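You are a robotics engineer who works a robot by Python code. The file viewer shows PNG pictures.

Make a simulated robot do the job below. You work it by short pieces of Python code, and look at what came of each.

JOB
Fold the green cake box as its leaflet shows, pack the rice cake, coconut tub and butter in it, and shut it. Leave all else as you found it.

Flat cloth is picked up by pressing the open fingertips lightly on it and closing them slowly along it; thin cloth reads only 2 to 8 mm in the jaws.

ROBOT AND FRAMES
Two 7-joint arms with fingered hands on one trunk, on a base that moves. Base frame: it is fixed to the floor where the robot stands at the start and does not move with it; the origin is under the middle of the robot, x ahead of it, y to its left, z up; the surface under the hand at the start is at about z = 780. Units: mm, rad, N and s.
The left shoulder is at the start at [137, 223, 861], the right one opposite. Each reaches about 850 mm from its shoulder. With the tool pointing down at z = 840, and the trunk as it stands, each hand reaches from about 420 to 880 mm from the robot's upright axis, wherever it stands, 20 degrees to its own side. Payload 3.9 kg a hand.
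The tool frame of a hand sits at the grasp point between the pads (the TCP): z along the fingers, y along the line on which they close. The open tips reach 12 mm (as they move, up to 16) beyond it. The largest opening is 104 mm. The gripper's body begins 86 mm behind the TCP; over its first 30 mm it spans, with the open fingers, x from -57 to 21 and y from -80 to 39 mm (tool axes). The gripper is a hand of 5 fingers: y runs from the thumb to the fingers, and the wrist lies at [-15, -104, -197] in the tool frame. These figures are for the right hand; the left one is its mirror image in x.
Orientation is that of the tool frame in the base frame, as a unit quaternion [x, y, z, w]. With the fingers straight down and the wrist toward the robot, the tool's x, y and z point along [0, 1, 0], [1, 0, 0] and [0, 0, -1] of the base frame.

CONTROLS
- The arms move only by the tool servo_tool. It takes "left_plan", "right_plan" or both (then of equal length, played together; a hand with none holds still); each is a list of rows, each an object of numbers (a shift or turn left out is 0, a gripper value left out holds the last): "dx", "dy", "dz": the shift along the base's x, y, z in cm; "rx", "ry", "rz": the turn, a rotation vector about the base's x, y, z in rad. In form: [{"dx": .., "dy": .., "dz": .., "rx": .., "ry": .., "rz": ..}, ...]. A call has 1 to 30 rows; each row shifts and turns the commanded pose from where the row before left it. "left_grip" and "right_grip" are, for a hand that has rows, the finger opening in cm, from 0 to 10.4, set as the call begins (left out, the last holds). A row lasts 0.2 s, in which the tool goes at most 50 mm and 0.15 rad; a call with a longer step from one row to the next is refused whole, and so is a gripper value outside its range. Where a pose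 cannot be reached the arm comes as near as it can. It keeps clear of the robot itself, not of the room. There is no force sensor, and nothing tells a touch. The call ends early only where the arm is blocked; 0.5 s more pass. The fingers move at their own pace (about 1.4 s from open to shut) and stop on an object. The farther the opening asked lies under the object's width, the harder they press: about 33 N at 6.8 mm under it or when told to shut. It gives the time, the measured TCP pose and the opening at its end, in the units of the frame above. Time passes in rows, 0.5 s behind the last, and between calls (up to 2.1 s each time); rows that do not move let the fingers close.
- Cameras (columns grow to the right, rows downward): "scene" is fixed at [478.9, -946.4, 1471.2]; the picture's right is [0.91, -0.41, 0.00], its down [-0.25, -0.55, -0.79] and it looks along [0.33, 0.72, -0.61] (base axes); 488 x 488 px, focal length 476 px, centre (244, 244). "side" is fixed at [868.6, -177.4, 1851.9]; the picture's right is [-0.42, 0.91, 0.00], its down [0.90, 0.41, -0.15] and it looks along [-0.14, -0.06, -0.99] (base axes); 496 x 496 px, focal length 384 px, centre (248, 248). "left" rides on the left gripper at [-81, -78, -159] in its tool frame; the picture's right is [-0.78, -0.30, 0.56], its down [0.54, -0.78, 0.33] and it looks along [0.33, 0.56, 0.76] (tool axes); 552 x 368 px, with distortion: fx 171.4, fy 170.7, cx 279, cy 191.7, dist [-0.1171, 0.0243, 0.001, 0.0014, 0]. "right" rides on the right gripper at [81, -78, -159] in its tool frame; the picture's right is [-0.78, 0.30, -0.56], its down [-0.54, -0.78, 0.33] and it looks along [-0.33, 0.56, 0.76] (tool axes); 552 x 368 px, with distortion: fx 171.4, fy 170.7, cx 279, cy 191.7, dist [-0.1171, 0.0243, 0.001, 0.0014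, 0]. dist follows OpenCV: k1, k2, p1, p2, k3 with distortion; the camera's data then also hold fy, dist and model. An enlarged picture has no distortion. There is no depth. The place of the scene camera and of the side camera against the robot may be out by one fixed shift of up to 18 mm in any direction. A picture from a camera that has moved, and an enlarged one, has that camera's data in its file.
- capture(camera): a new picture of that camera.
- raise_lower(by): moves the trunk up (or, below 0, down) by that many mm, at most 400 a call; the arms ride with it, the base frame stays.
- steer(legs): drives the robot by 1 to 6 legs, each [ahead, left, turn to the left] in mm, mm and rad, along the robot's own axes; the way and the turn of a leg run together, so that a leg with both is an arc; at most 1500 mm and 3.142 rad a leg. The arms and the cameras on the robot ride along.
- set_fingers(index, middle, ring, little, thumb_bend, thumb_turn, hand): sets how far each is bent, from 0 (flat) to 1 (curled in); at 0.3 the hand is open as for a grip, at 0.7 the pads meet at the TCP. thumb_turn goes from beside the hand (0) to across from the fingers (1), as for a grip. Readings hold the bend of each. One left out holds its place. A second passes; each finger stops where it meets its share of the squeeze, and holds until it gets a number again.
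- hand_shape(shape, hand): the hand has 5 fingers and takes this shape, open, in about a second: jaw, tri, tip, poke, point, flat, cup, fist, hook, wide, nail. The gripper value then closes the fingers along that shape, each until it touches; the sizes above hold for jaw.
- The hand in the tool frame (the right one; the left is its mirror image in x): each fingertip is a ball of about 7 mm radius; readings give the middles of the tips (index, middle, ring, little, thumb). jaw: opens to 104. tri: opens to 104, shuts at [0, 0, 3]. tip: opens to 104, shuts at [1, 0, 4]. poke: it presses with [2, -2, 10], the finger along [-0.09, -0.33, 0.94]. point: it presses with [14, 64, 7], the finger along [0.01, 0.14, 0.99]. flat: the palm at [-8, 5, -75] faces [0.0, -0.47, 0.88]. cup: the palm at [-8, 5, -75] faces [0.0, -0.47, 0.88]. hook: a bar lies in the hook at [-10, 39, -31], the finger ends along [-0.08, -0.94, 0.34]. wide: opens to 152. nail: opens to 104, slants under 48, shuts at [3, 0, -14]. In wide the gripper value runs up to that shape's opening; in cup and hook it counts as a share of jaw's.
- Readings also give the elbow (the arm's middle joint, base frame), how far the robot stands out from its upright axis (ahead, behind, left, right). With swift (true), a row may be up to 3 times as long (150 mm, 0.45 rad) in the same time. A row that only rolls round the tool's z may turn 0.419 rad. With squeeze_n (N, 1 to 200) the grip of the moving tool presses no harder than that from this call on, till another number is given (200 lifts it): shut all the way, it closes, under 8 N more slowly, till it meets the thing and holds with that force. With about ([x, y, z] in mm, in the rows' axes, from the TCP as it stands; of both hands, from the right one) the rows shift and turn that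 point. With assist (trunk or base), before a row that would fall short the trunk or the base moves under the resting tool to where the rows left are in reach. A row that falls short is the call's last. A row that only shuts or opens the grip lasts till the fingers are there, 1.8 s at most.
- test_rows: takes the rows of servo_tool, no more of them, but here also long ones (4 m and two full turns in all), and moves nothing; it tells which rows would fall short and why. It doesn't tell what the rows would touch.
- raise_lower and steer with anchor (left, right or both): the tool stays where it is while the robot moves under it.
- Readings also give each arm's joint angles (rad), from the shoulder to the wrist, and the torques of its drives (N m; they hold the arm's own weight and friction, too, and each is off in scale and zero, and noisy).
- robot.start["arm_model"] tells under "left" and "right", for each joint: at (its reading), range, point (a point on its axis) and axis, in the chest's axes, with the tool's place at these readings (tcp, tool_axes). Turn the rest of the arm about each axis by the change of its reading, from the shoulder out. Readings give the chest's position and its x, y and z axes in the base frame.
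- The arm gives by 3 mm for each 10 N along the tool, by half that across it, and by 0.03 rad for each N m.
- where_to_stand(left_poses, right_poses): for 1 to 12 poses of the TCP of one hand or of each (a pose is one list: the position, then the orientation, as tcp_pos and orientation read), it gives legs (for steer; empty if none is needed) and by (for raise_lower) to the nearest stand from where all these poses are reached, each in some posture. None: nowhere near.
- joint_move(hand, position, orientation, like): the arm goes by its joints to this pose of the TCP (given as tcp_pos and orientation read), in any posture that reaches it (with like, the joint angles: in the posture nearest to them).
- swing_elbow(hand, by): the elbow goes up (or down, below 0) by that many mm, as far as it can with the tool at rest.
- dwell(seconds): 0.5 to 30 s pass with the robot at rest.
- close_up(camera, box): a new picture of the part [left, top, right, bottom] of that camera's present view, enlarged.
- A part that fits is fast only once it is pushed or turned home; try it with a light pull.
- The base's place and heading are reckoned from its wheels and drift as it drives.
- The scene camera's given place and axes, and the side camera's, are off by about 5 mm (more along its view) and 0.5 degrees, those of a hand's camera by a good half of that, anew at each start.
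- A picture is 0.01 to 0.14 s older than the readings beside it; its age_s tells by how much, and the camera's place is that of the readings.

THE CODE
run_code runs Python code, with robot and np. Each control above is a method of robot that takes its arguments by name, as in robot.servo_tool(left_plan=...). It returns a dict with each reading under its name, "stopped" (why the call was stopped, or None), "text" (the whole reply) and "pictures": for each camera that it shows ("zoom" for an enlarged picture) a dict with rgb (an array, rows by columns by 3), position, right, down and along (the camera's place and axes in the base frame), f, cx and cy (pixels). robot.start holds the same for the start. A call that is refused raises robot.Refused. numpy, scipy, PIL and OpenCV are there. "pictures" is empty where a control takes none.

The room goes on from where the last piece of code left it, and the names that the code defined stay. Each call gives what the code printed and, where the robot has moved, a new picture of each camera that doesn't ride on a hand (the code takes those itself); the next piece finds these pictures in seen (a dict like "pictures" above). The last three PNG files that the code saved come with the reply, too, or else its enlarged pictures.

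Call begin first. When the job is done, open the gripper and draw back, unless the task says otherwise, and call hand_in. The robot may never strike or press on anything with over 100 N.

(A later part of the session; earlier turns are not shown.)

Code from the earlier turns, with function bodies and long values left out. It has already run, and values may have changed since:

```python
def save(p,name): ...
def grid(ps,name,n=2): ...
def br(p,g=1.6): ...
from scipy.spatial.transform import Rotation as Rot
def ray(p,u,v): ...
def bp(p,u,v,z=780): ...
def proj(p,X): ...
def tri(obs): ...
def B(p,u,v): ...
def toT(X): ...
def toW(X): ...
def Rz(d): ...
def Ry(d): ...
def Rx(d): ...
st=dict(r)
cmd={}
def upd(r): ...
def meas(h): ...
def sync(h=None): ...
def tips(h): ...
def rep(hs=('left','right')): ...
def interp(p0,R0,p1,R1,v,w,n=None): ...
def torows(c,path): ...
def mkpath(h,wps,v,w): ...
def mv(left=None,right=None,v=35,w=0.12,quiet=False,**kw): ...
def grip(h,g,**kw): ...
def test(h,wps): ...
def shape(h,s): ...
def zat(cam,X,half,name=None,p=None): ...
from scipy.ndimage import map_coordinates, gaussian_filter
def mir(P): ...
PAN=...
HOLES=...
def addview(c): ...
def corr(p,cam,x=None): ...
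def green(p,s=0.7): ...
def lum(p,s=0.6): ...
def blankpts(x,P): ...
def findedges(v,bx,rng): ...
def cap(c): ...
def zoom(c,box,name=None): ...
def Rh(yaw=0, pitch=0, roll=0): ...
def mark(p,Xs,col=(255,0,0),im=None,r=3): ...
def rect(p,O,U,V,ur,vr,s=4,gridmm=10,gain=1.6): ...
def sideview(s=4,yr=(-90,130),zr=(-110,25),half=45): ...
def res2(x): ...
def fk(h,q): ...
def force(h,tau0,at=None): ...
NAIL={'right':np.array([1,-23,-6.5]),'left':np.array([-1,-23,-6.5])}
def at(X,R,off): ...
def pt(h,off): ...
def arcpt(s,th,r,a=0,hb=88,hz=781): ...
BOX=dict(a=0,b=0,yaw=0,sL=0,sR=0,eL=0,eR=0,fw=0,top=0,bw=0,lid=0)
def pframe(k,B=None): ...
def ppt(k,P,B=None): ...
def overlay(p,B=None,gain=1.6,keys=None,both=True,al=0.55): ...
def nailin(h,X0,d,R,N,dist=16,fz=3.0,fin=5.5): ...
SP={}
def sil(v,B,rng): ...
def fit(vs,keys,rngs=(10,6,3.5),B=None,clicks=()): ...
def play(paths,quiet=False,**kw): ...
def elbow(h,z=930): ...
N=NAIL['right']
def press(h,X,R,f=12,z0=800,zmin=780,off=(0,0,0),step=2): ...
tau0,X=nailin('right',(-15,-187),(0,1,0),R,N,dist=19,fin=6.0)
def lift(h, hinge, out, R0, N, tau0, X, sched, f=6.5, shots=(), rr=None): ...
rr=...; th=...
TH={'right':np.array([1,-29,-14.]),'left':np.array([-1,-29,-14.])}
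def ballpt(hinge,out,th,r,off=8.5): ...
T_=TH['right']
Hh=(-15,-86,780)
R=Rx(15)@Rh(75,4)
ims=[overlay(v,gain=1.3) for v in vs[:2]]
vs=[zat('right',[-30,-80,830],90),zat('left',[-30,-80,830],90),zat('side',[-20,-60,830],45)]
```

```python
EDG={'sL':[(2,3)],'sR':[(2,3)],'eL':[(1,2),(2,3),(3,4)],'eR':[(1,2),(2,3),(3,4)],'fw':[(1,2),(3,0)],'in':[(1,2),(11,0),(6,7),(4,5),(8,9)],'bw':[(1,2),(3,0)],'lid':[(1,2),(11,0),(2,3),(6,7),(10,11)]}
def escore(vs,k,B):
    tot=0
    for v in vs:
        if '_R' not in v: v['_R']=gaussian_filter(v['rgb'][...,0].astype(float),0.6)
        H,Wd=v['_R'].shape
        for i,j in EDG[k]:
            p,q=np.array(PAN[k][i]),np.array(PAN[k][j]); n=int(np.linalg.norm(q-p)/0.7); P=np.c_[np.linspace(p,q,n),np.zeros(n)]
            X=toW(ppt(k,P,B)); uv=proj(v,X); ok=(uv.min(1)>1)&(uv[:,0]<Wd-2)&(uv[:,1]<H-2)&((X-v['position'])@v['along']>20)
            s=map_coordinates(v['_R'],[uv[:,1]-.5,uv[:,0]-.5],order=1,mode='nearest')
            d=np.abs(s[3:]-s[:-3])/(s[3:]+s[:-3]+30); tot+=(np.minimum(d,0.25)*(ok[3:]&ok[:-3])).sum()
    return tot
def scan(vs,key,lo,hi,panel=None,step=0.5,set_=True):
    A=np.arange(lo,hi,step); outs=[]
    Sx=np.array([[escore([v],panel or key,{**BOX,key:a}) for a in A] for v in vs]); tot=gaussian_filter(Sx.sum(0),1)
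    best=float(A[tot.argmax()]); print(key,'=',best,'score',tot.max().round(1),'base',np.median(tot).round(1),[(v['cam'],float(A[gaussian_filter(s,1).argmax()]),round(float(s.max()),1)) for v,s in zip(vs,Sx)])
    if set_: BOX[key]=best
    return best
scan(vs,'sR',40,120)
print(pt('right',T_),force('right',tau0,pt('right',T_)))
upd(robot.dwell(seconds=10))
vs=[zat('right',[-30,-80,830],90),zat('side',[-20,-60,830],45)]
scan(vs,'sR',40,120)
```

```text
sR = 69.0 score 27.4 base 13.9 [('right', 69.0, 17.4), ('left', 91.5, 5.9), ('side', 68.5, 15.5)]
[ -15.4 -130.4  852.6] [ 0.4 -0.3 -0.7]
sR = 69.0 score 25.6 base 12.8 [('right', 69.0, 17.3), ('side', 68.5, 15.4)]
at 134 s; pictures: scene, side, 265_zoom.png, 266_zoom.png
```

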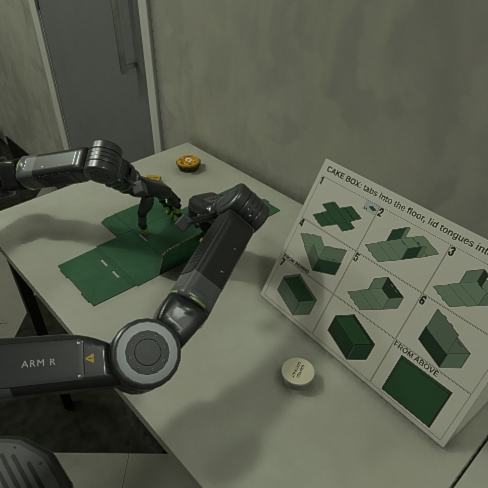

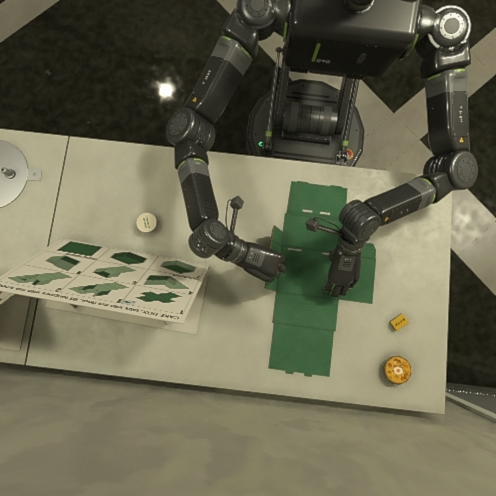

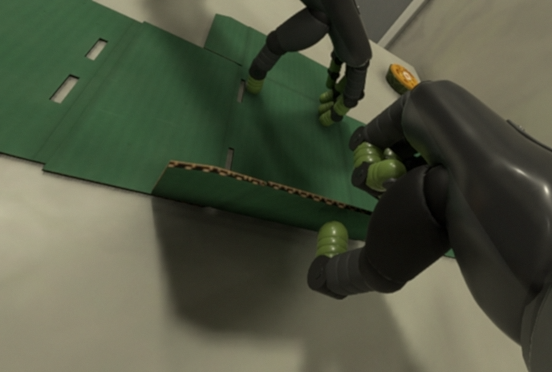

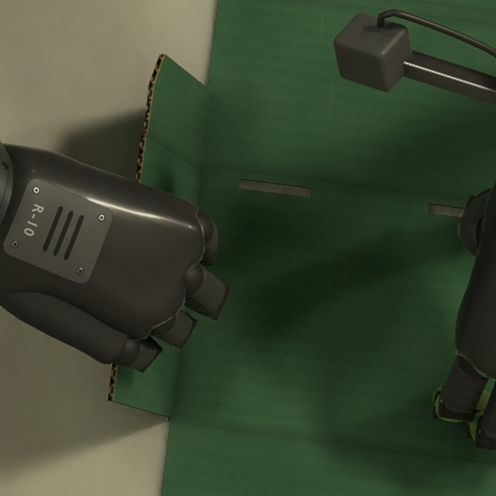

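```python
mv(left=((-5,55,805),None),v=10,quiet=True); mv(left=((-5,72,805),None),v=10,quiet=True)
tauL=press('left',(-5,72),Rh(0,0),f=12,z0=796)
def trim(h):
    p,R=meas(h); return p-cmd[h][0]
print(trim('right')); sync('right')
Hh=(-15,BOX['b']-88.05,782); R=Rx(15)@Rh(75,4)
mv(right=[at(ballpt(Hh,(0,-1,0),t,r),R,T_) for t,r in [(70,80),(80,78),(90,76),(100,76),(110,76),(120,76),(130,76)]],v=7,w=0.05)
print(pt('right',T_),force('right',tau0,pt('right',T_)))
vs=[zat('right',[-30,-60,830],90),zat('left',[-30,-60,830],90),zat('side',[-20,-60,830],45)]
scan(vs,'sR',110,150); scan(vs,'sR',110,150,panel='eR',set_=False)
ims=[overlay(v,gain=1.3) for v in vs[:2]]
mv(right=[at(ballpt(Hh,(0,-1,0),t,r),R,T_) for t,r in [(115,76),(100,76),(90,76),(70,80)]],v=8,w=0.05)
vs=[zat('right',[-30,-80,830],90),zat('side',[-20,-60,830],45)]
scan(vs,'sR',60,110); fit(vs,['a','b','yaw'])
grid(ims+[overlay(v,gain=1.3) for v in vs],'l1.png')
```

```text
press left 784.0 [ -4.7  70.1 794.2] [-0.6  1.3 13. ] tips z [789.7 790.3 795.1 807.1 791.1] elbow z 907.9
[-1.9 -1.1  4. ]
right p [ -6.  -11.2 841.6] err [0.3 0.9 0. ] rot_err_deg [ 0.  -0.1  0.3] gap 35.1 elbow [-286.8 -304.9  920. ] q [1.5, 0.31, -0.9, 1.02, 1.72, -1.2, -0.8]
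[-14.5 -42.  845.7] [-0.  -3.2  0.3]
sR = 132.0 score 34.5 base 18.5 [('right', 110.0, 8.0), ('left', 132.0, 23.1), ('side', 131.5, 14.5)]
sR = 132.0 score 14.3 base 4.5 [('right', 147.0, 4.8), ('left', 132.0, 4.0), ('side', 132.0, 10.7)]
right p [ -4.8 -89.8 850.3] err [ 1.5 -0.   0.2] rot_err_deg [-0.  -0.2  0. ] gap 34.9 elbow [-299.9 -349.   917.9] q [1.5, 0.44, -0.86, 1.03, 1.79, -1.3, -0.88]
sR = 81.0 score 23.1 base 12.0 [('right', 81.0, 16.6), ('side', 80.0, 15.3)]
{'a': -0.4, 'b': 2.8, 'yaw': -0.2} n {'sL': 16, 'eL': 21, 'fw': 29, 'in': 3, 'bw': 15, 'lid': 9, 'sR': 4, 'eR': 7} med 0.5
at 146 s; pictures: scene, side, l1.png
```

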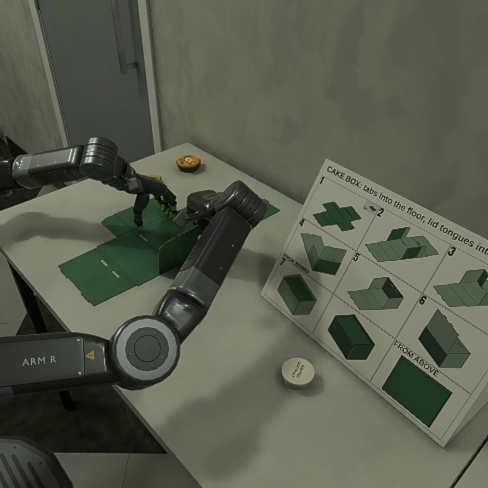

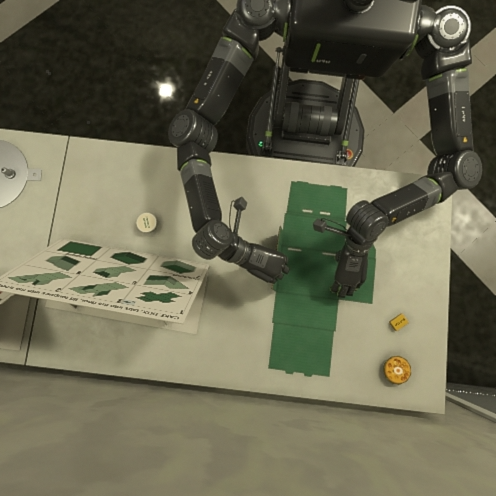

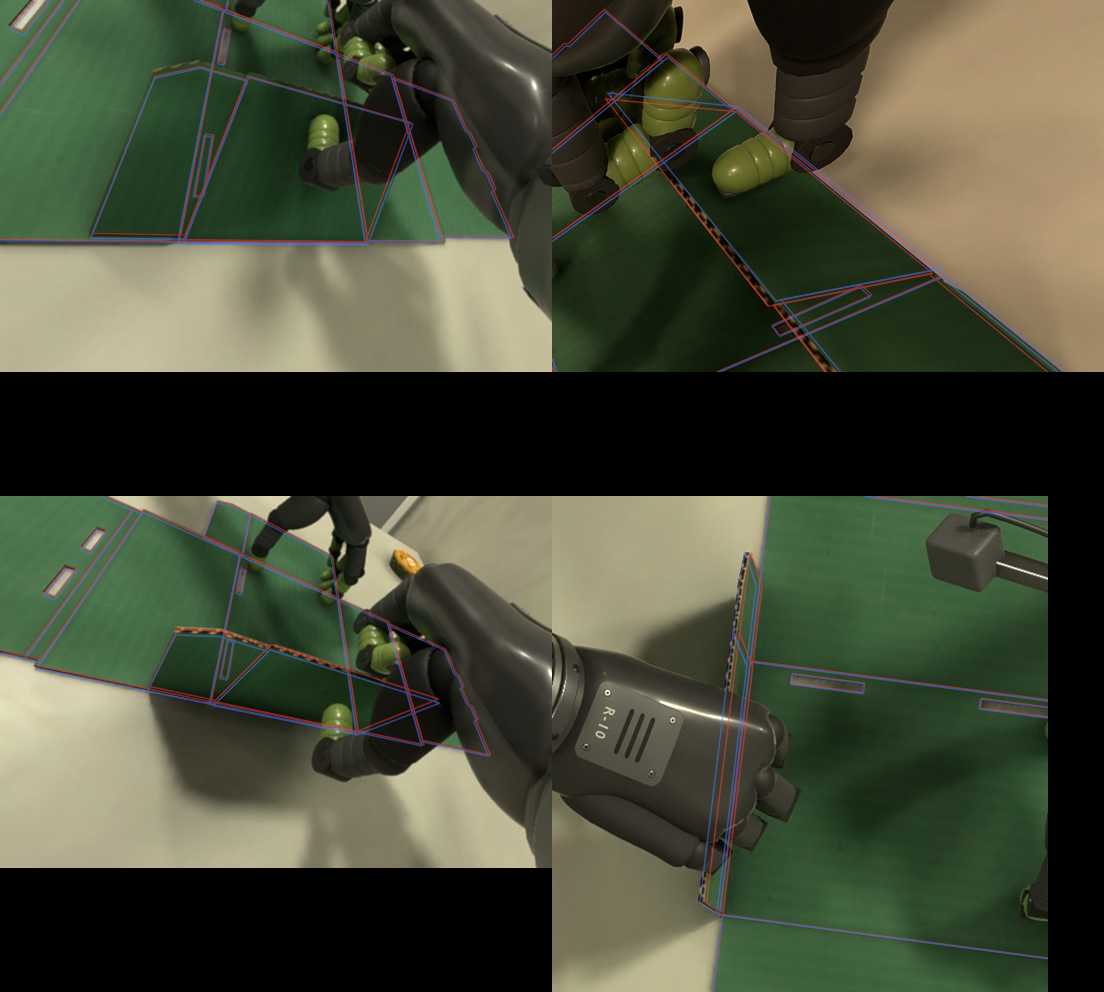

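```python
mv(right=(cmd['right'][0]+[0,0,25],None),v=8)
vs=[zat('right',[-30,-80,830],90),zat('side',[-20,-60,830],45)]
scan(vs,'sR',60,110)
grid([overlay(v,gain=1.3) for v in vs],'l1.png')
```

```text
right p [ -5.2 -89.4 875.2] err [1.1 0.4 0.1] rot_err_deg [-0.  -0.2  0. ] gap 34.9 elbow [-294.9 -346.8  933.8] q [1.54, 0.44, -0.85, 1.02, 1.79, -1.33, -0.85]
sR = 79.5 score 25.2 base 10.7 [('right', 79.0, 20.6), ('side', 80.0, 16.2)]
at 147 s; pictures: scene, side, l1.png
```

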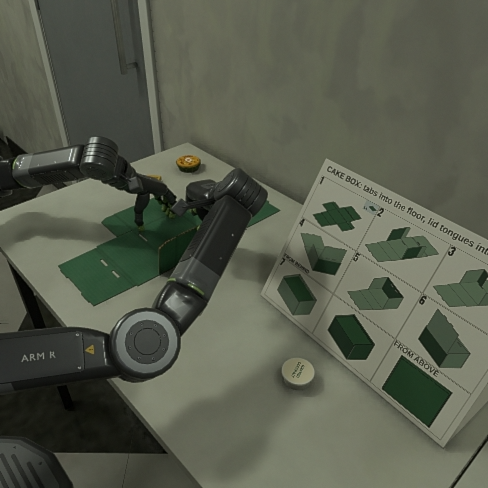

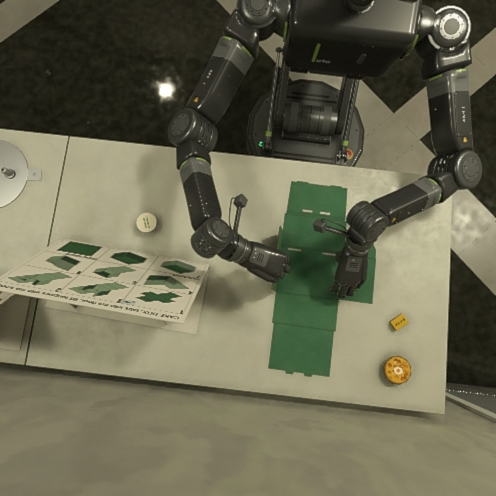

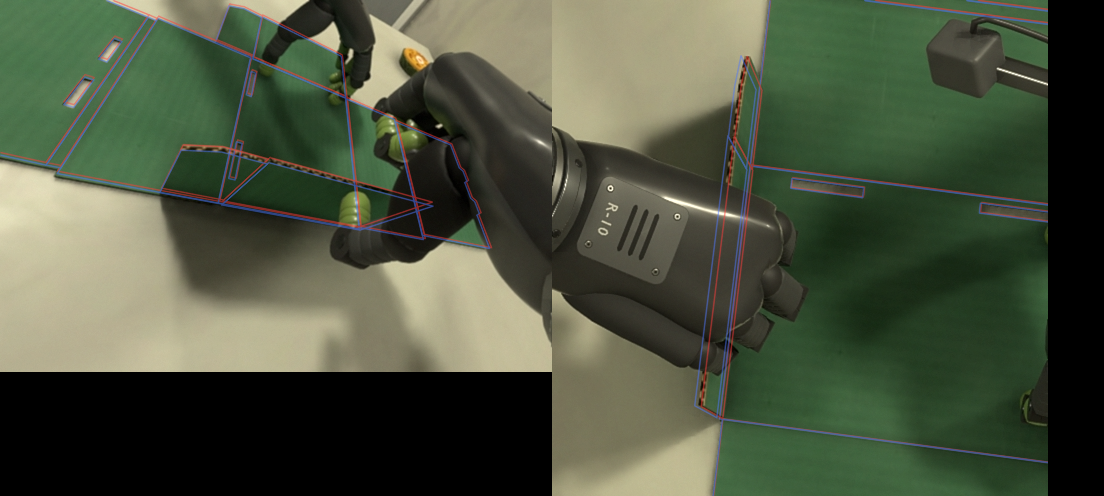

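```python
mv(right=[at(ballpt(Hh,(0,-1,0),t,r),R,T_) for t,r in [(75,80),(90,78),(100,76),(110,76),(120,76),(130,75),(140,74),(146,74)]],v=8,w=0.05)
print(pt('right',T_),force('right',tau0,pt('right',T_)))
vs=[zat('left',[-30,-40,830],90),zat('side',[-20,-60,830],45)]
scan(vs,'sR',130,165); scan(vs,'sR',130,165,panel='eR',set_=False)
ims=[overlay(v,gain=1.3) for v in vs[:1]]
mv(right=[at(ballpt(Hh,(0,-1,0),t,r),R,T_) for t,r in [(130,76),(115,80),(100,84),(90,86),(80,90),(75,105)]],v=8,w=0.05)
vs=[zat('right',[-30,-80,830],90),zat('side',[-20,-60,830],45)]
scan(vs,'sR',60,110)
grid(ims+[overlay(v,gain=1.3) for v in vs],'l1.png')
```

```text
right p [ -5.6  -2.2 831.9] err [ 0.7 -4.4  5.6] rot_err_deg [-0.2 -0.3 -0.5] gap 35.6 elbow [-285.9 -301.6  912.8] q [1.49, 0.28, -0.91, 1.01, 1.7, -1.18, -0.79]
[-14.6 -32.9 836.1] [ -0.6 -12.6  11.2]
sR = 141.5 score 28.9 base 14.3 [('left', 141.5, 21.5), ('side', 142.0, 13.2)]
sR = 140.0 score 8.6 base 4.2 [('left', 140.5, 3.8), ('side', 138.5, 5.8)]
right p [ -5.7 -89.  876.9] err [ 0.6  0.8 -0.2] rot_err_deg [ 0.2  0.1 -0.1] gap 34.9 elbow [-295.9 -346.6  934.4] q [1.54, 0.44, -0.85, 1.02, 1.79, -1.33, -0.84]
sR = 98.5 score 35.5 base 10.4 [('right', 98.5, 15.5), ('side', 98.5, 26.7)]
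at 155 s; pictures: scene, side, l1.png
```

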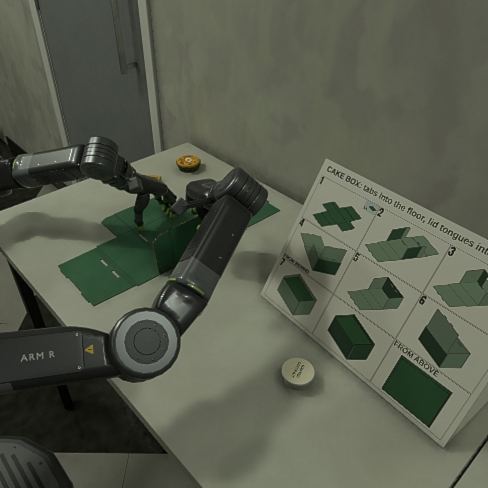

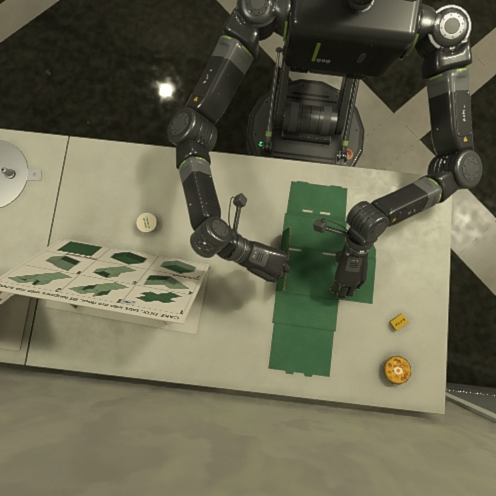

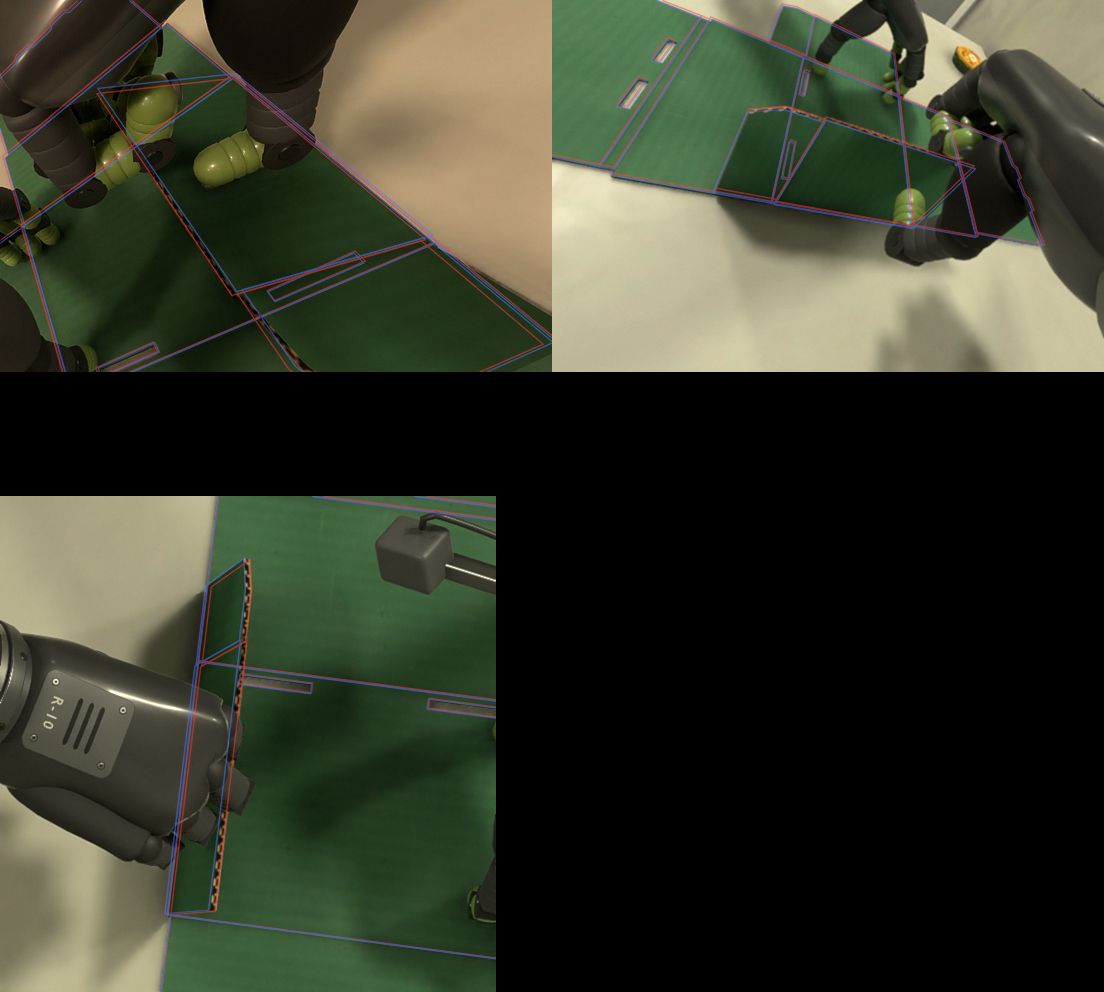

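```python
mv(right=((-20,-140,930),Rh(50,0)),left=((-10,90,880),None))
mv(left=((-30,200,880),Rh(-50,0)))
shape('left','nail'); grip('left',44); shape('right','jaw'); grip('right',70)
upd(robot.set_fingers(index=1.0,hand='left')); upd(robot.dwell(seconds=1.0))
print(st['left_fingertips'],st['left_bend'],st['right_fingertips'])
vs=[cap('left'),cap('right'),zoom('side',[225,170,400,385])]
fit(vs,['a','b','yaw']); 
mv(right=((-15,0,930),Rh(0,0)))
sync()
mv(right=((-15,3,840),Rh(0,0)),v=20)
tauR=press('right',(-15,3),Rh(0,0),f=13,z0=800)
grid([overlay(cap('left'),gain=1.3),overlay(zat('scene',[-20,-20,830],70))],'l1.png')
```

```text
left p [-12.5  88.4 884.4] err [-2.5 -1.6  4.4] rot_err_deg [-0.3  0.   0.1] gap 71.5 elbow [-286.1  328.6  957.2] q [1.63, 0.37, -1.04, 1.48, 0.8, -1.62, 0.88]
right p [ -19.5 -141.3  931.3] err [ 0.5 -1.3  1.3] rot_err_deg [ 0.1 -0.2 -0.3] gap 34.9 elbow [-306.6 -381.   999.5] q [1.76, 0.56, -1.04, 1.29, 1.49, -1.4, -0.18]
left p [-31.5 198.4 881.1] err [-1.5 -1.6  1.1] rot_err_deg [-0.1  0.1  0.2] gap 71.5 elbow [-328.9  416.5  942.7] q [1.53, 0.66, -0.83, 1.39, 1.4, -1.45, -0.28]
[[-4.7, -6.8, -56.2], [9.0, -4.2, -47.5], [24.8, -7.1, -55.4], [35.9, -8.4, -60.5], [-1.6, -30.5, -14.8]] [0.99, 0.93, 0.95, 0.96, 0.4, 1.0] [[5.7, 41.1, 4.3], [-11.4, 42.2, 5.1], [-27.1, 43.2, -0.2], [-43.3, 44.0, -12.7], [-0.3, -43.7, 3.3]]
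{'a': -0.0, 'b': 2.5, 'yaw': -0.1} n {'sL': 123, 'eL': 63, 'fw': 76, 'in': 177, 'bw': 99, 'lid': 147, 'floor': 27, 'sR': 65, 'eR': 37} med 0.33
right p [-15.8   1.3 928.1] err [-0.8  1.3 -1.9] rot_err_deg [-0.2  0.  -0.2] gap 69.7 elbow [-267.6 -259.8 1031.4] q [1.88, 0.18, -1.26, 1.29, 0.97, -1.58, 1.02]
right p [-13.6   2.7 841.9] err [ 1.4 -0.3  1.9] rot_err_deg [-0.2  0.1 -0. ] gap 69.7 elbow [-267.5 -270.5  982.2] q [1.74, 0.22, -1.34, 1.36, 0.88, -1.48, 1.09]
press right 784.0 [-13.8   3.  794.7] [-3.1 -1.  16.3] tips z [790.8 791.8 795.  807.5 792.1] elbow z 958.1
at 177 s; pictures: scene, side, l1.png
```

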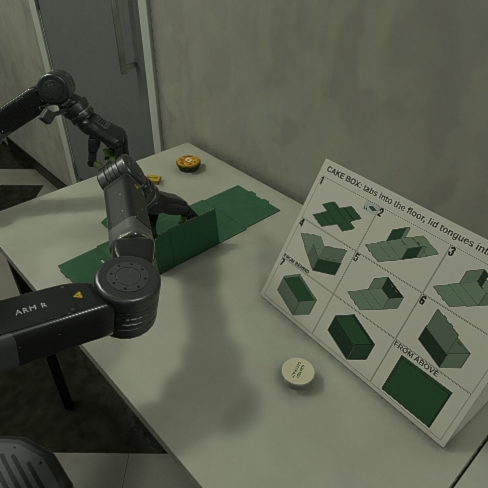

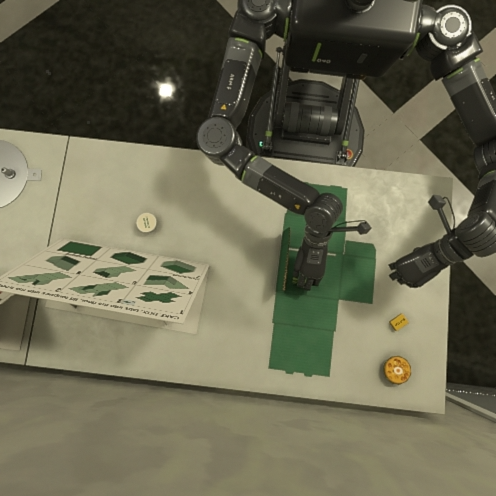

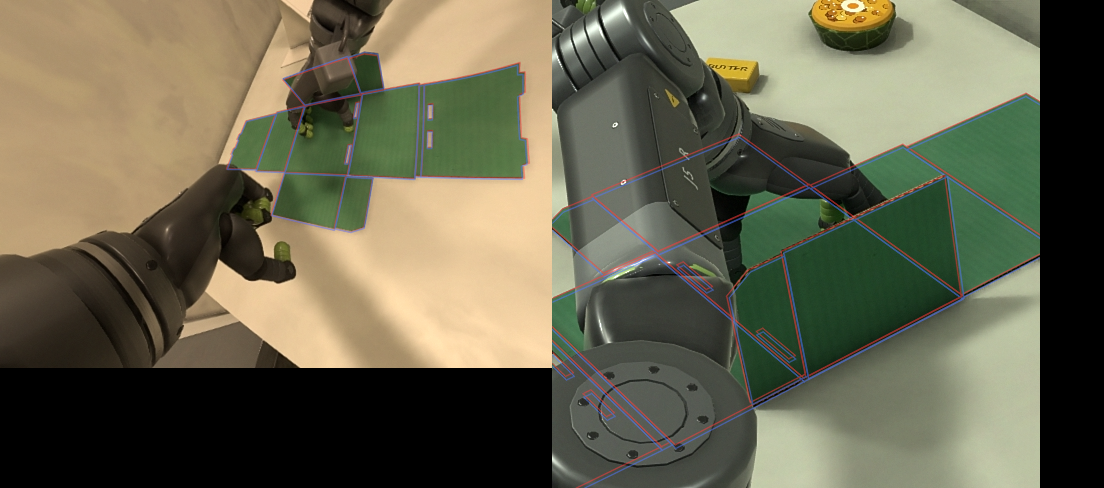

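```python
N=NAIL['left']; R0=Rh(-75,4)
mv(left=at((-10,192,840),R0,N)); elbow('left',960)
tau0,X=nailin('left',(-10,191),(0,-1,0),R0,N,dist=19,fin=6.0)
e=trim('left'); print(e)
th,rr,ims=lift('left',(-10,90.5,779),(0,1,0),R0,N,tau0,X,[(2,0),(5,1),(8,4),(11,7),(14,10),(17,13),(20,16),(23,19),(26,20),(29,20)]+[(t,20) for t in range(33,70,4)],shots=(14,29))
BOX['sL']=th
grid(ims+[br(zat('left',pt('left',N),35),1.3),overlay(zat('left',[-30,120,830],90),gain=1.3)],'l1.png')
```

```text
left p [ -4.7 171.2 835.4] err [-1.8  1.5  0.3] rot_err_deg [-0.2 -0.1  0. ] gap 35.4 elbow [-302.1  364.2  931.2] q [1.53, 0.48, -0.8, 1.0, 1.57, -1.49, -0.91]
elbow left [-304.   379.6  960.1] None
down 779.4000000000001 [ -9.8 190.2 780.5] [-0.2  0.6  3.6]
in [-10.  172.5 779.4] [-10.7 176.9 781. ] [-0.7  6.7  5. ]
[-0.7  4.4  1.6]
2 82.0 [-11.  176.6 781.2] [0.8 5.7 1.1] fr 5.7 ft -0.9 elb 929.6
5 81.7 [-10.2 174.9 784.6] [ 0.7  6.5 -1.1] fr 6.4 ft 1.6 elb 929.6
8 81.6 [-10.3 175.3 788.1] [ 0.5  6.3 -1. ] fr 6.1 ft 1.9 elb 929.6
11 81.5 [ -8.2 175.3 792.6] [-0.   6.9 -0.3] fr 6.8 ft 1.6 elb 928.9
14 81.6 [-10.7 174.1 796.3] [ 0.7  7.  -0.3] fr 6.7 ft 2.0 elb 924.9
17 81.7 [ -8.4 173.4 801.3] [ 0.8  7.1 -0. ] fr 6.8 ft 2.1 elb 920.9
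20 81.8 [ -9.3 172.3 805.3] [0.9 7.  0. ] fr 6.6 ft 2.4 elb 915.8
23 81.8 [ -9.7 171.5 810.1] [0.8 8.9 0.7] fr 8.5 ft 2.8 elb 912.6
26 82.6 [ -9.5 170.4 813.8] [1.1 7.9 0.3] fr 7.3 ft 3.2 elb 913.5
29 82.9 [ -9.  168.9 817.7] [0.3 8.6 1.5] fr 8.3 ft 2.9 elb 915.8
33 83.6 [ -8.4 165.1 823.4] [-0.2  8.4  1.8] fr 8.0 ft 3.1 elb 916.8
37 84.2 [ -9.4 163.1 830.4] [0.4 7.4 1.9] fr 7.1 ft 3.0 elb 919.0
41 84.4 [ -9.1 159.  835.5] [0.9 7.4 2.4] fr 7.2 ft 3.0 elb 920.5
45 84.7 [-10.4 155.2 840.3] [0.6 8.  3.4] fr 8.1 ft 3.2 elb 925.2
49 85.3 [ -9.8 150.2 845. ] [-0.   8.2  4.2] fr 8.5 ft 3.5 elb 927.7
53 86.1 [ -9.6 145.6 849.8] [0.1 6.8 3.4] fr 6.8 ft 3.3 elb 926.6
57 86.3 [ -8.8 142.6 852.5] [0.3 6.7 4.1] fr 7.1 ft 3.4 elb 928.3
61 86.5 [ -9.4 136.4 858. ] [-0.5  6.   4.9] fr 7.2 ft 2.9 elb 928.8
65 86.8 [ -9.8 130.6 860. ] [-0.1  5.7  5.2] fr 7.2 ft 3.0 elb 930.1
69 87.0 [-10.1 125.8 863.8] [-0.4  5.2  5.9] fr 7.4 ft 2.7 elb 934.5
at 204 s; pictures: scene, side, l1.png
```

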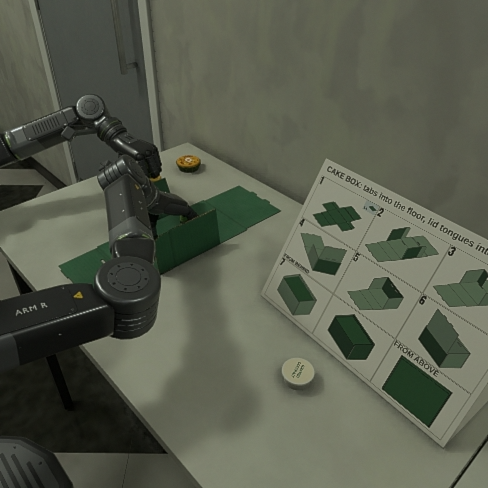

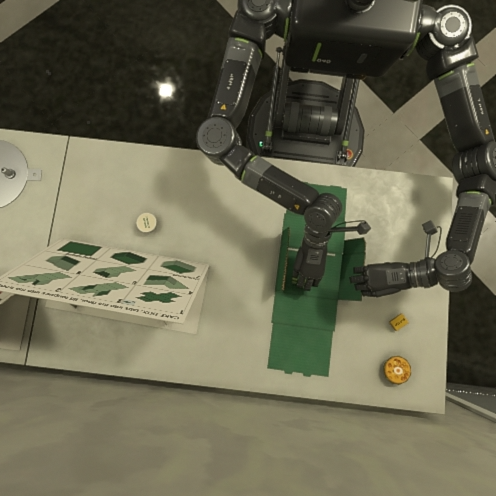

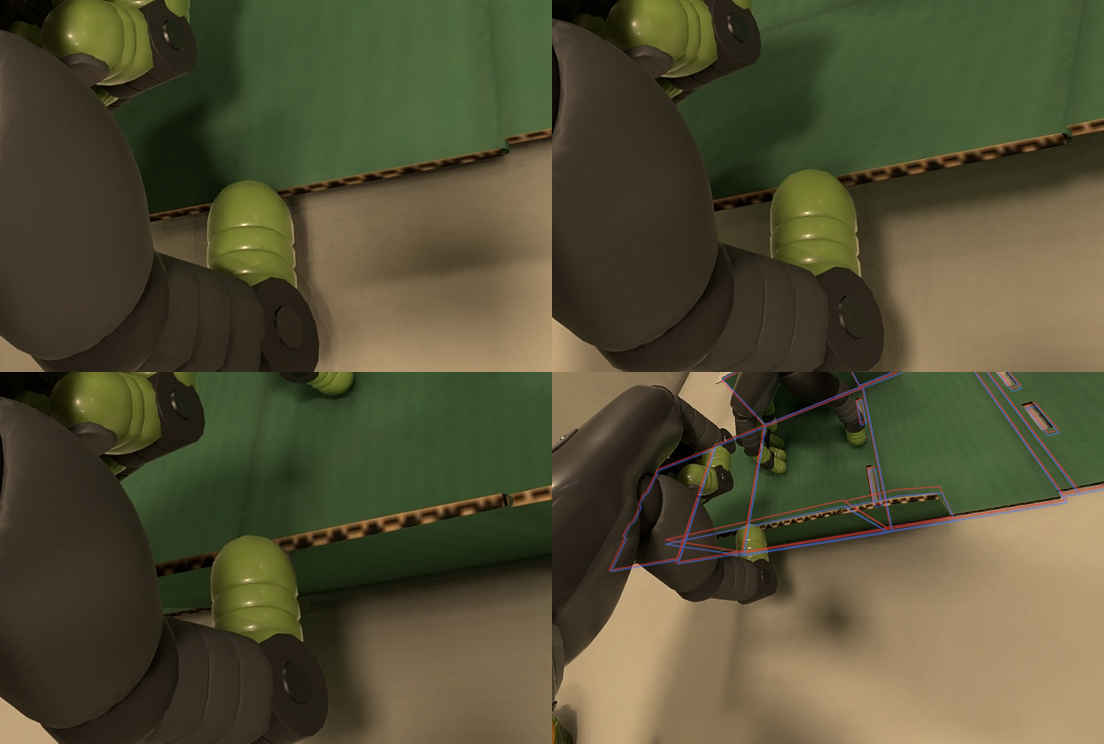

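```python
th,rr,ims=lift('left',(-10,90.5,779),(0,1,0),R0,N,tau0,X,[(72,23),(75,26),(78,28),(81,30),(84,30)],rr=rr,f=7)
T_=TH['left']; print(pt('left',T_),trim('left'))
vs=[zat('left',[-30,90,830],90),zat('side',[-20,60,830],45)]
scan(vs,'sL',20,100); fit(vs,['a','b','yaw'])
grid([overlay(v,gain=1.3) for v in vs],'l1.png')
```

```text
72 87.4 [-10.  119.7 866.2] [-0.9  5.6  5.2] fr 6.6 ft 3.7 elb 928.1
75 87.2 [-10.6 115.1 862.1] [ 0.6  2.3 -1. ] fr -0.4 ft 2.5 elb 918.5
[-12.3 123.8 865.6] [-0.7  2.  -1.2]
sL = 73.5 score 32.6 base 9.4 [('left', 73.5, 18.7), ('side', 73.0, 19.4)]
{'a': -0.6, 'b': 0.1, 'yaw': -0.7} n {'sL': 22, 'fw': 11, 'in': 1, 'bw': 7, 'lid': 9, 'sR': 5, 'eR': 10, 'eL': 19} med 0.56
at 205 s; pictures: scene, side, l1.png
```

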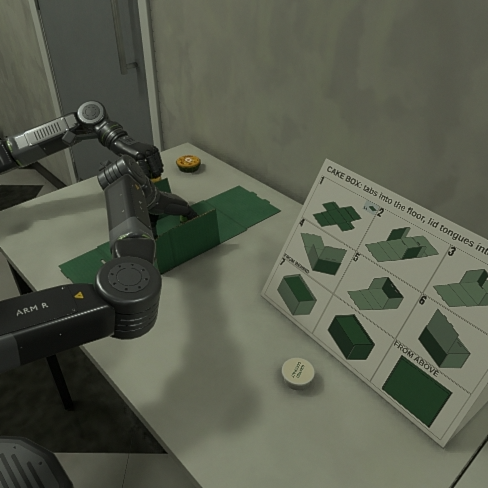

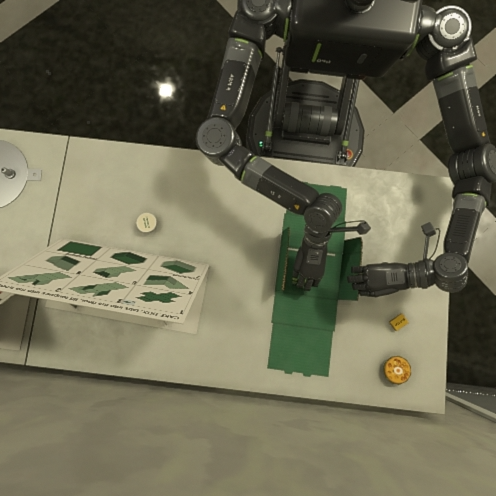

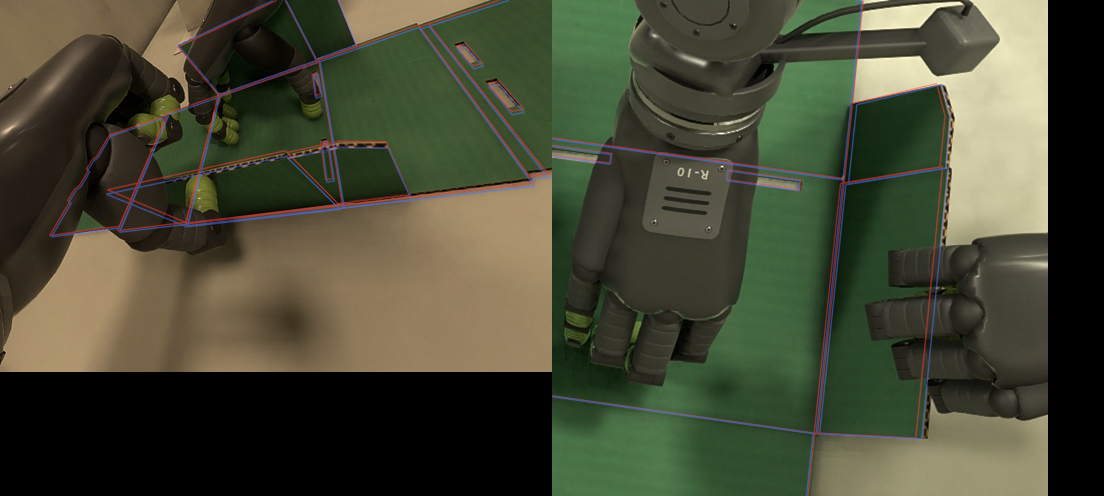

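```python
sync('left'); Hh=(-12,BOX['b']+88.05,782); R=Rx(-24)@Rh(-75,4)
mv(left=[at(ballpt(Hh,(0,1,0),t,r),R,T_) for t,r in [(78,82),(85,80),(92,80)]],v=6,w=0.05)
R=Rx(-15)@Rh(-75,4)
mv(left=[at(ballpt(Hh,(0,1,0),t,r),R,T_) for t,r in [(80,80),(65,82),(50,84),(40,86)]],v=8,w=0.05)
mv(right=((-15,3,815),None),v=10,quiet=True); mv(right=((-150,0,815),None),v=25)
tauR=press('right',(-160,0),Rh(0,0),f=12,z0=800)
vs=[zat('left',[-30,90,830],90),zat('right',[-20,60,830],90),zat('side',[-20,20,830],60)]
scan(vs,'sL',20,100); scan(vs,'sR',80,110); fit(vs,['a','b','yaw'])
grid([overlay(v,gain=1.3) for v in vs],'l1.png')
```

```text
left p [ -3.1  62.7 863.7] err [ 0.2 -0.1  0.7] rot_err_deg [-0.2  0.   0.3] gap 35.2 elbow [-294.4  347.8  921.8] q [1.5, 0.44, -0.91, 1.01, 1.97, -1.18, -0.92]
left p [ -1.9 128.5 829. ] err [ 1.4 -0.3  2.4] rot_err_deg [-0.4 -0.1  0.1] gap 35.0 elbow [-306.   374.6  927. ] q [1.51, 0.52, -0.97, 0.98, 1.94, -1.26, -0.99]
right p [-149.2    0.1  815.8] err [0.8 0.1 0.8] rot_err_deg [-0.  -0.3  0.1] gap 69.5 elbow [-280.4 -314.2  956.8] q [1.66, 0.35, -1.37, 1.93, 0.83, -1.72, 1.45]
press right 786.0 [-158.5    0.1  795.1] [ 0.9  1.1 13. ] tips z [791.4 791.8 795.7 808.2 792. ] elbow z 945.5
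sL = 50.5 score 33.0 base 15.4 [('left', 50.5, 19.3), ('right', 79.5, 8.2), ('side', 49.5, 11.5)]
sR = 99.0 score 32.9 base 8.0 [('left', 97.0, 8.6), ('right', 97.0, 5.2), ('side', 99.0, 32.5)]
{'a': 0.1, 'b': 0.6, 'yaw': -0.4} n {'fw': 39, 'in': 19, 'bw': 70, 'floor': 8, 'sR': 84, 'eR': 10, 'sL': 31, 'eL': 24, 'lid': 64} med 0.46
at 220 s; pictures: scene, side, l1.png
```

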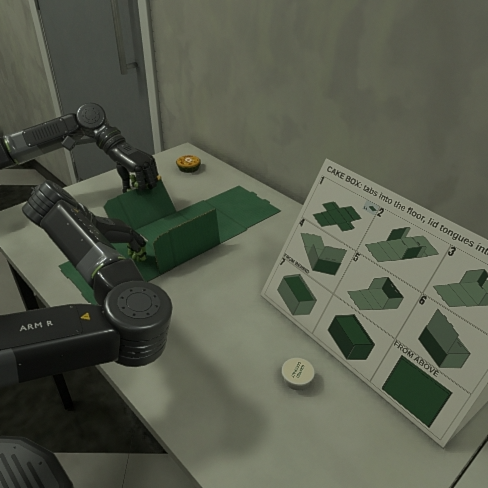

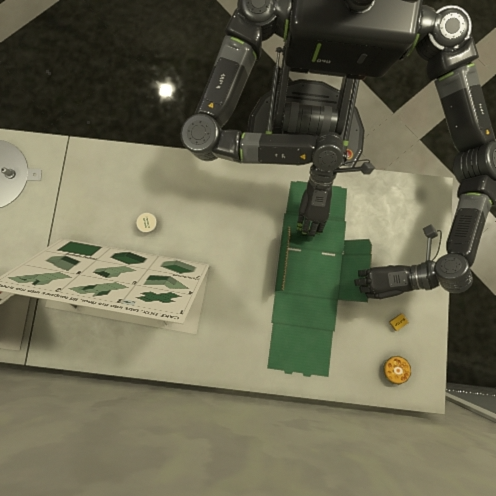

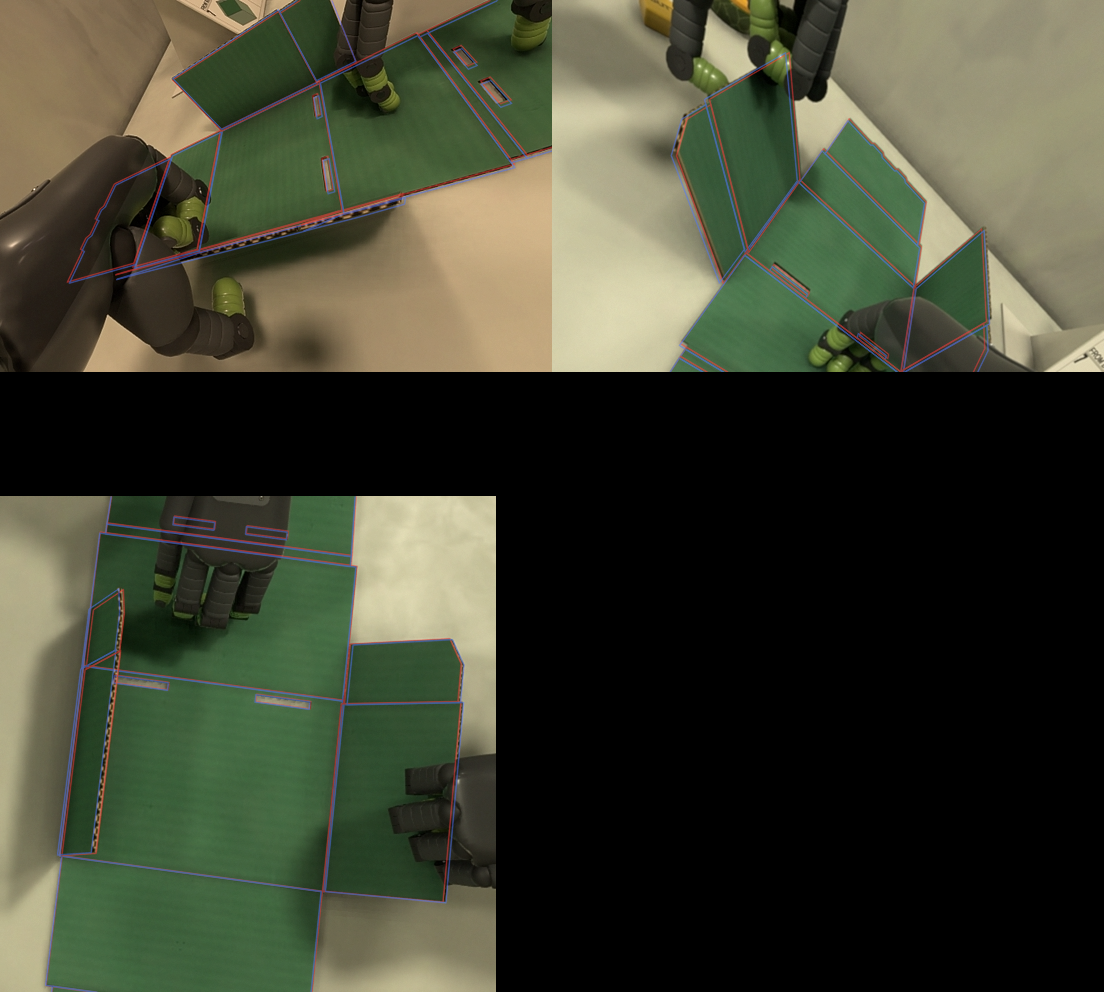

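```python
sync('left'); Hh=(-12,BOX['b']+88.05,782); R=Rx(-15)@Rh(-75,4)
mv(left=[at(ballpt(Hh,(0,1,0),t,r),R,T_) for t,r in [(50,82),(60,80),(70,80),(80,78),(90,77),(100,77),(110,77),(120,77),(129,77)]],v=8,w=0.05)
vs=[zat('right',[-30,60,830],70),zat('side',[-20,50,830],45)]
scan(vs,'sL',115,150); fit(vs,['a','b','yaw'])
ims=[overlay(v,gain=1.3) for v in vs[:1]]
mv(left=[at(ballpt(Hh,(0,1,0),t,r),R,T_) for t,r in [(115,80),(100,84),(90,86),(83,90),(78,108)]],v=8,w=0.05)
vs=[zat('left',[-30,80,830],90),zat('side',[-20,20,830],55)]
scan(vs,'sL',60,110);scan(vs,'sR',60,110);fit(vs,['a','b','yaw'])
grid(ims+[overlay(v,gain=1.3) for v in vs],'l1.png')
```

```text
left p [ -3.5  15.7 844.4] err [-0.2 -0.4  1.3] rot_err_deg [ 0.4 -0.1  0.1] gap 35.0 elbow [-281.9  315.5  939.9] q [1.57, 0.34, -1.04, 1.0, 1.84, -1.14, -0.8]
sL = 129.0 score 24.9 base 8.8 [('right', 129.5, 10.2), ('side', 129.0, 18.5)]
{'a': 9.1, 'b': 1.2, 'yaw': -0.6} n {'sL': 3, 'eL': 13, 'fw': 36, 'bw': 36, 'lid': 34, 'floor': 39, 'sR': 26, 'eR': 3} med 0.71
left p [ -3.8  87.5 881.6] err [-0.5 -1.2 -0.1] rot_err_deg [ 0.4 -0.1  0.2] gap 34.7 elbow [-294.3  357.3  954.4] q [1.61, 0.46, -1.0, 1.01, 1.91, -1.26, -0.85]
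sL = 85.5 score 31.7 base 9.9 [('left', 85.5, 23.3), ('side', 85.5, 16.3)]
sR = 98.0 score 32.4 base 2.1 [('left', 98.0, 7.1), ('side', 98.0, 33.9)]
{'a': 9.0, 'b': 0.6, 'yaw': -0.3} n {'eL': 14, 'fw': 34, 'in': 13, 'bw': 27, 'lid': 6, 'floor': 28, 'sR': 40, 'sL': 6, 'eR': 5} med 0.46
at 227 s; pictures: scene, side, l1.png
```

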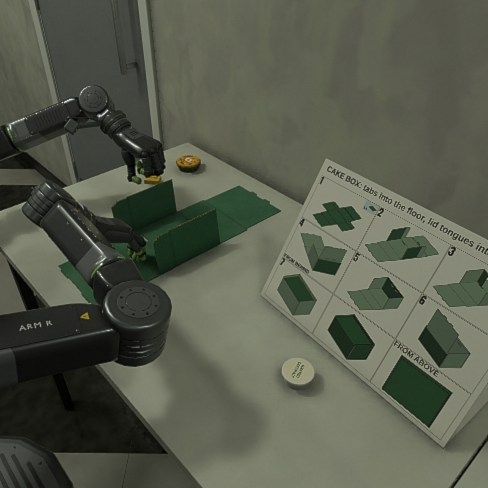

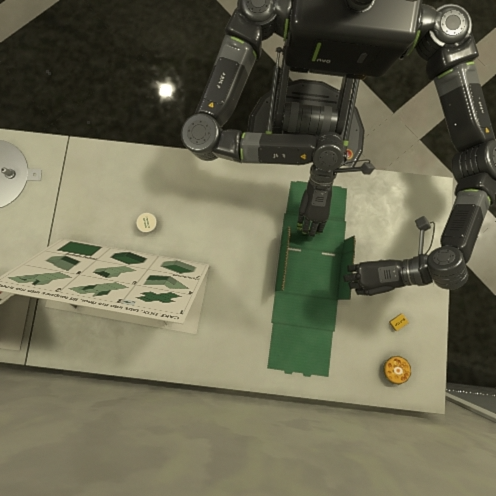

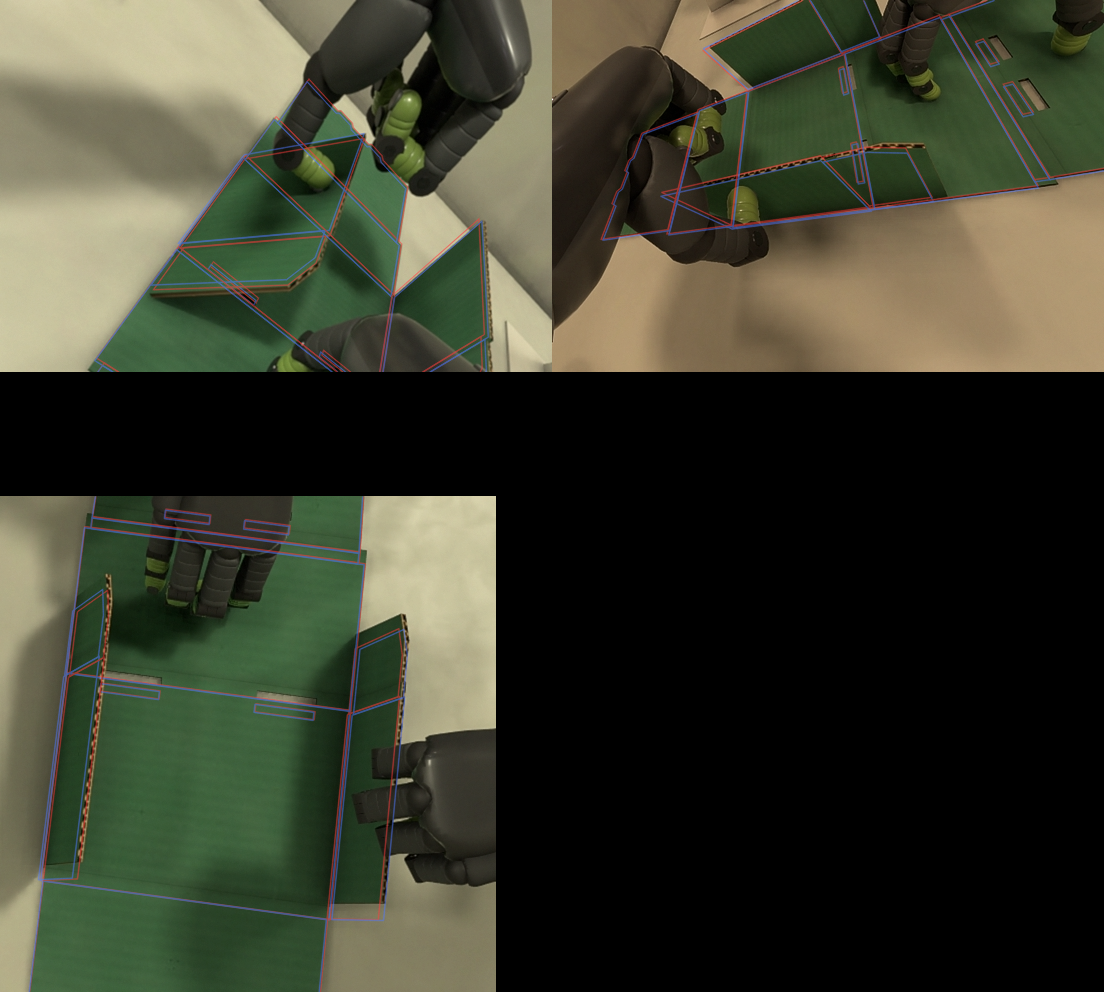

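```python
BOX['a']=0.1
for k,hs in HOLES.items():
    L_=[]
    for hpoly in hs:
        P=np.array(hpoly); c=P.mean(0)
        for i in range(4):
            j=(i+1)%4; L=np.linalg.norm(P[j]-P[i]); t=(P[j]-P[i])/L; n=np.array([-t[1],t[0]]); n*=-np.sign(n@((P[i]+P[j])/2-c))
            if L>10:
                for u in np.arange(4,L-3,4): L_.append([*(P[i]+t*u),0,*t,0,*n,0])
    SP[k]=np.concatenate([SP[k],L_])
SP['floor']=SP['floor'][-len(L_)-4:][4:] if False else SP['floor'][np.abs(SP['floor'][:,0]+58)<4.5][:]
SP['floor']=SP['floor'][np.abs(SP['floor'][:,1])<80]
mv(left=[at(ballpt(Hh,(0,1,0),t,r),R,T_) for t,r in [(78,82),(90,77),(100,77),(110,77),(120,77),(128,77),(132.5,77)]],v=8,w=0.05)
mv(left=[at(ballpt(Hh,(0,1,0),t,r),R,T_) for t,r in [(115,80),(100,84),(90,86),(83,90),(78,108)]],v=8,w=0.05)
mv(left=((-60,190,930),Rh(-30,5)),right=((-160,0,830),None))
mv(right=((-150,-20,930),None))
shape('left','point'); upd(robot.dwell(seconds=1)); print(st['left_fingertips'],st['left_bend'])
mv(left=((-170,170,900),Rh(0,5)),right=((-100,-150,940),Rh(20,0)))
vs=[cap('left'),cap('right'),zat('side',[0,0,820],90)]
fit(vs,['a','b','yaw'],rngs=(5,3)); scan(vs,'sL',60,110);scan(vs,'sR',60,110)
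grid([overlay(v,gain=1.3) for v in vs],'l1.png')
```

```text
left p [ -3.3  11.6 841.5] err [ 0.  -0.5  1.1] rot_err_deg [ 0.4 -0.   0.1] gap 35.1 elbow [-282.1  318.3  937.5] q [1.57, 0.33, -1.05, 1.0, 1.84, -1.13, -0.8]
left p [ -2.7  88.7 882.3] err [0.6 0.  0.6] rot_err_deg [0.2 0.  0.2] gap 34.8 elbow [-291.3  357.1  954.3] q [1.61, 0.46, -0.97, 1.01, 1.89, -1.27, -0.84]
left p [-61.7 188.8 932.3] err [-1.7 -1.2  2.3] rot_err_deg [0.2 0.  0.1] gap 34.8 elbow [-359.6  456.8 1009. ] q [1.8, 0.85, -1.18, 1.7, 1.38, -1.25, 0.32]
right p [-159.4   -0.7  831. ] err [ 0.6 -0.7  1. ] rot_err_deg [-0.  -0.3  0.1] gap 69.4 elbow [-279.5 -311.6  968.6] q [1.68, 0.34, -1.35, 1.96, 0.87, -1.76, 1.46]
right p [-150.2  -20.2  930.4] err [-0.2 -0.2  0.4] rot_err_deg [-0.1 -0.1 -0. ] gap 69.4 elbow [-282.1 -325.2 1041. ] q [1.93, 0.38, -1.28, 1.88, 1.12, -1.78, 1.38]
[[-13.7, 61.9, -0.1], [10.6, -7.0, -57.9], [25.0, -8.6, -63.1], [36.8, -10.3, -66.9], [-18.3, 30.4, -27.2]] [0.29, 1.0, 1.0, 1.0, 0.99, 0.87]
left p [-171.2  167.5  901.4] err [-1.2 -2.5  1.4] rot_err_deg [0.4 0.6 0. ] gap 95.8 elbow [-367.7  463.9 1012.1] q [1.84, 0.88, -1.26, 2.23, 1.08, -1.64, 1.26]
right p [ -99.  -152.2  938.9] err [ 1.  -2.2 -1.1] rot_err_deg [-0.2 -0.2  0. ] gap 69.4 elbow [-341.6 -436.1 1016. ] q [1.84, 0.76, -1.16, 1.82, 1.28, -1.48, 0.66]
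{'a': 0.7, 'b': 0.8, 'yaw': -0.4} n {'fw': 78, 'in': 197, 'bw': 98, 'lid': 159, 'floor': 39, 'sR': 47, 'eR': 18, 'sL': 14, 'eL': 3} med 0.26
sL = 91.5 score 14.8 base 1.5 [('left', 91.5, 2.5), ('right', 104.0, 2.6), ('side', 91.5, 14.6)]
sR = 98.0 score 29.0 base 2.7 [('left', 98.5, 4.6), ('right', 60.0, 2.7), ('side', 98.0, 29.7)]
at 242 s; pictures: scene, side, l1.png
```

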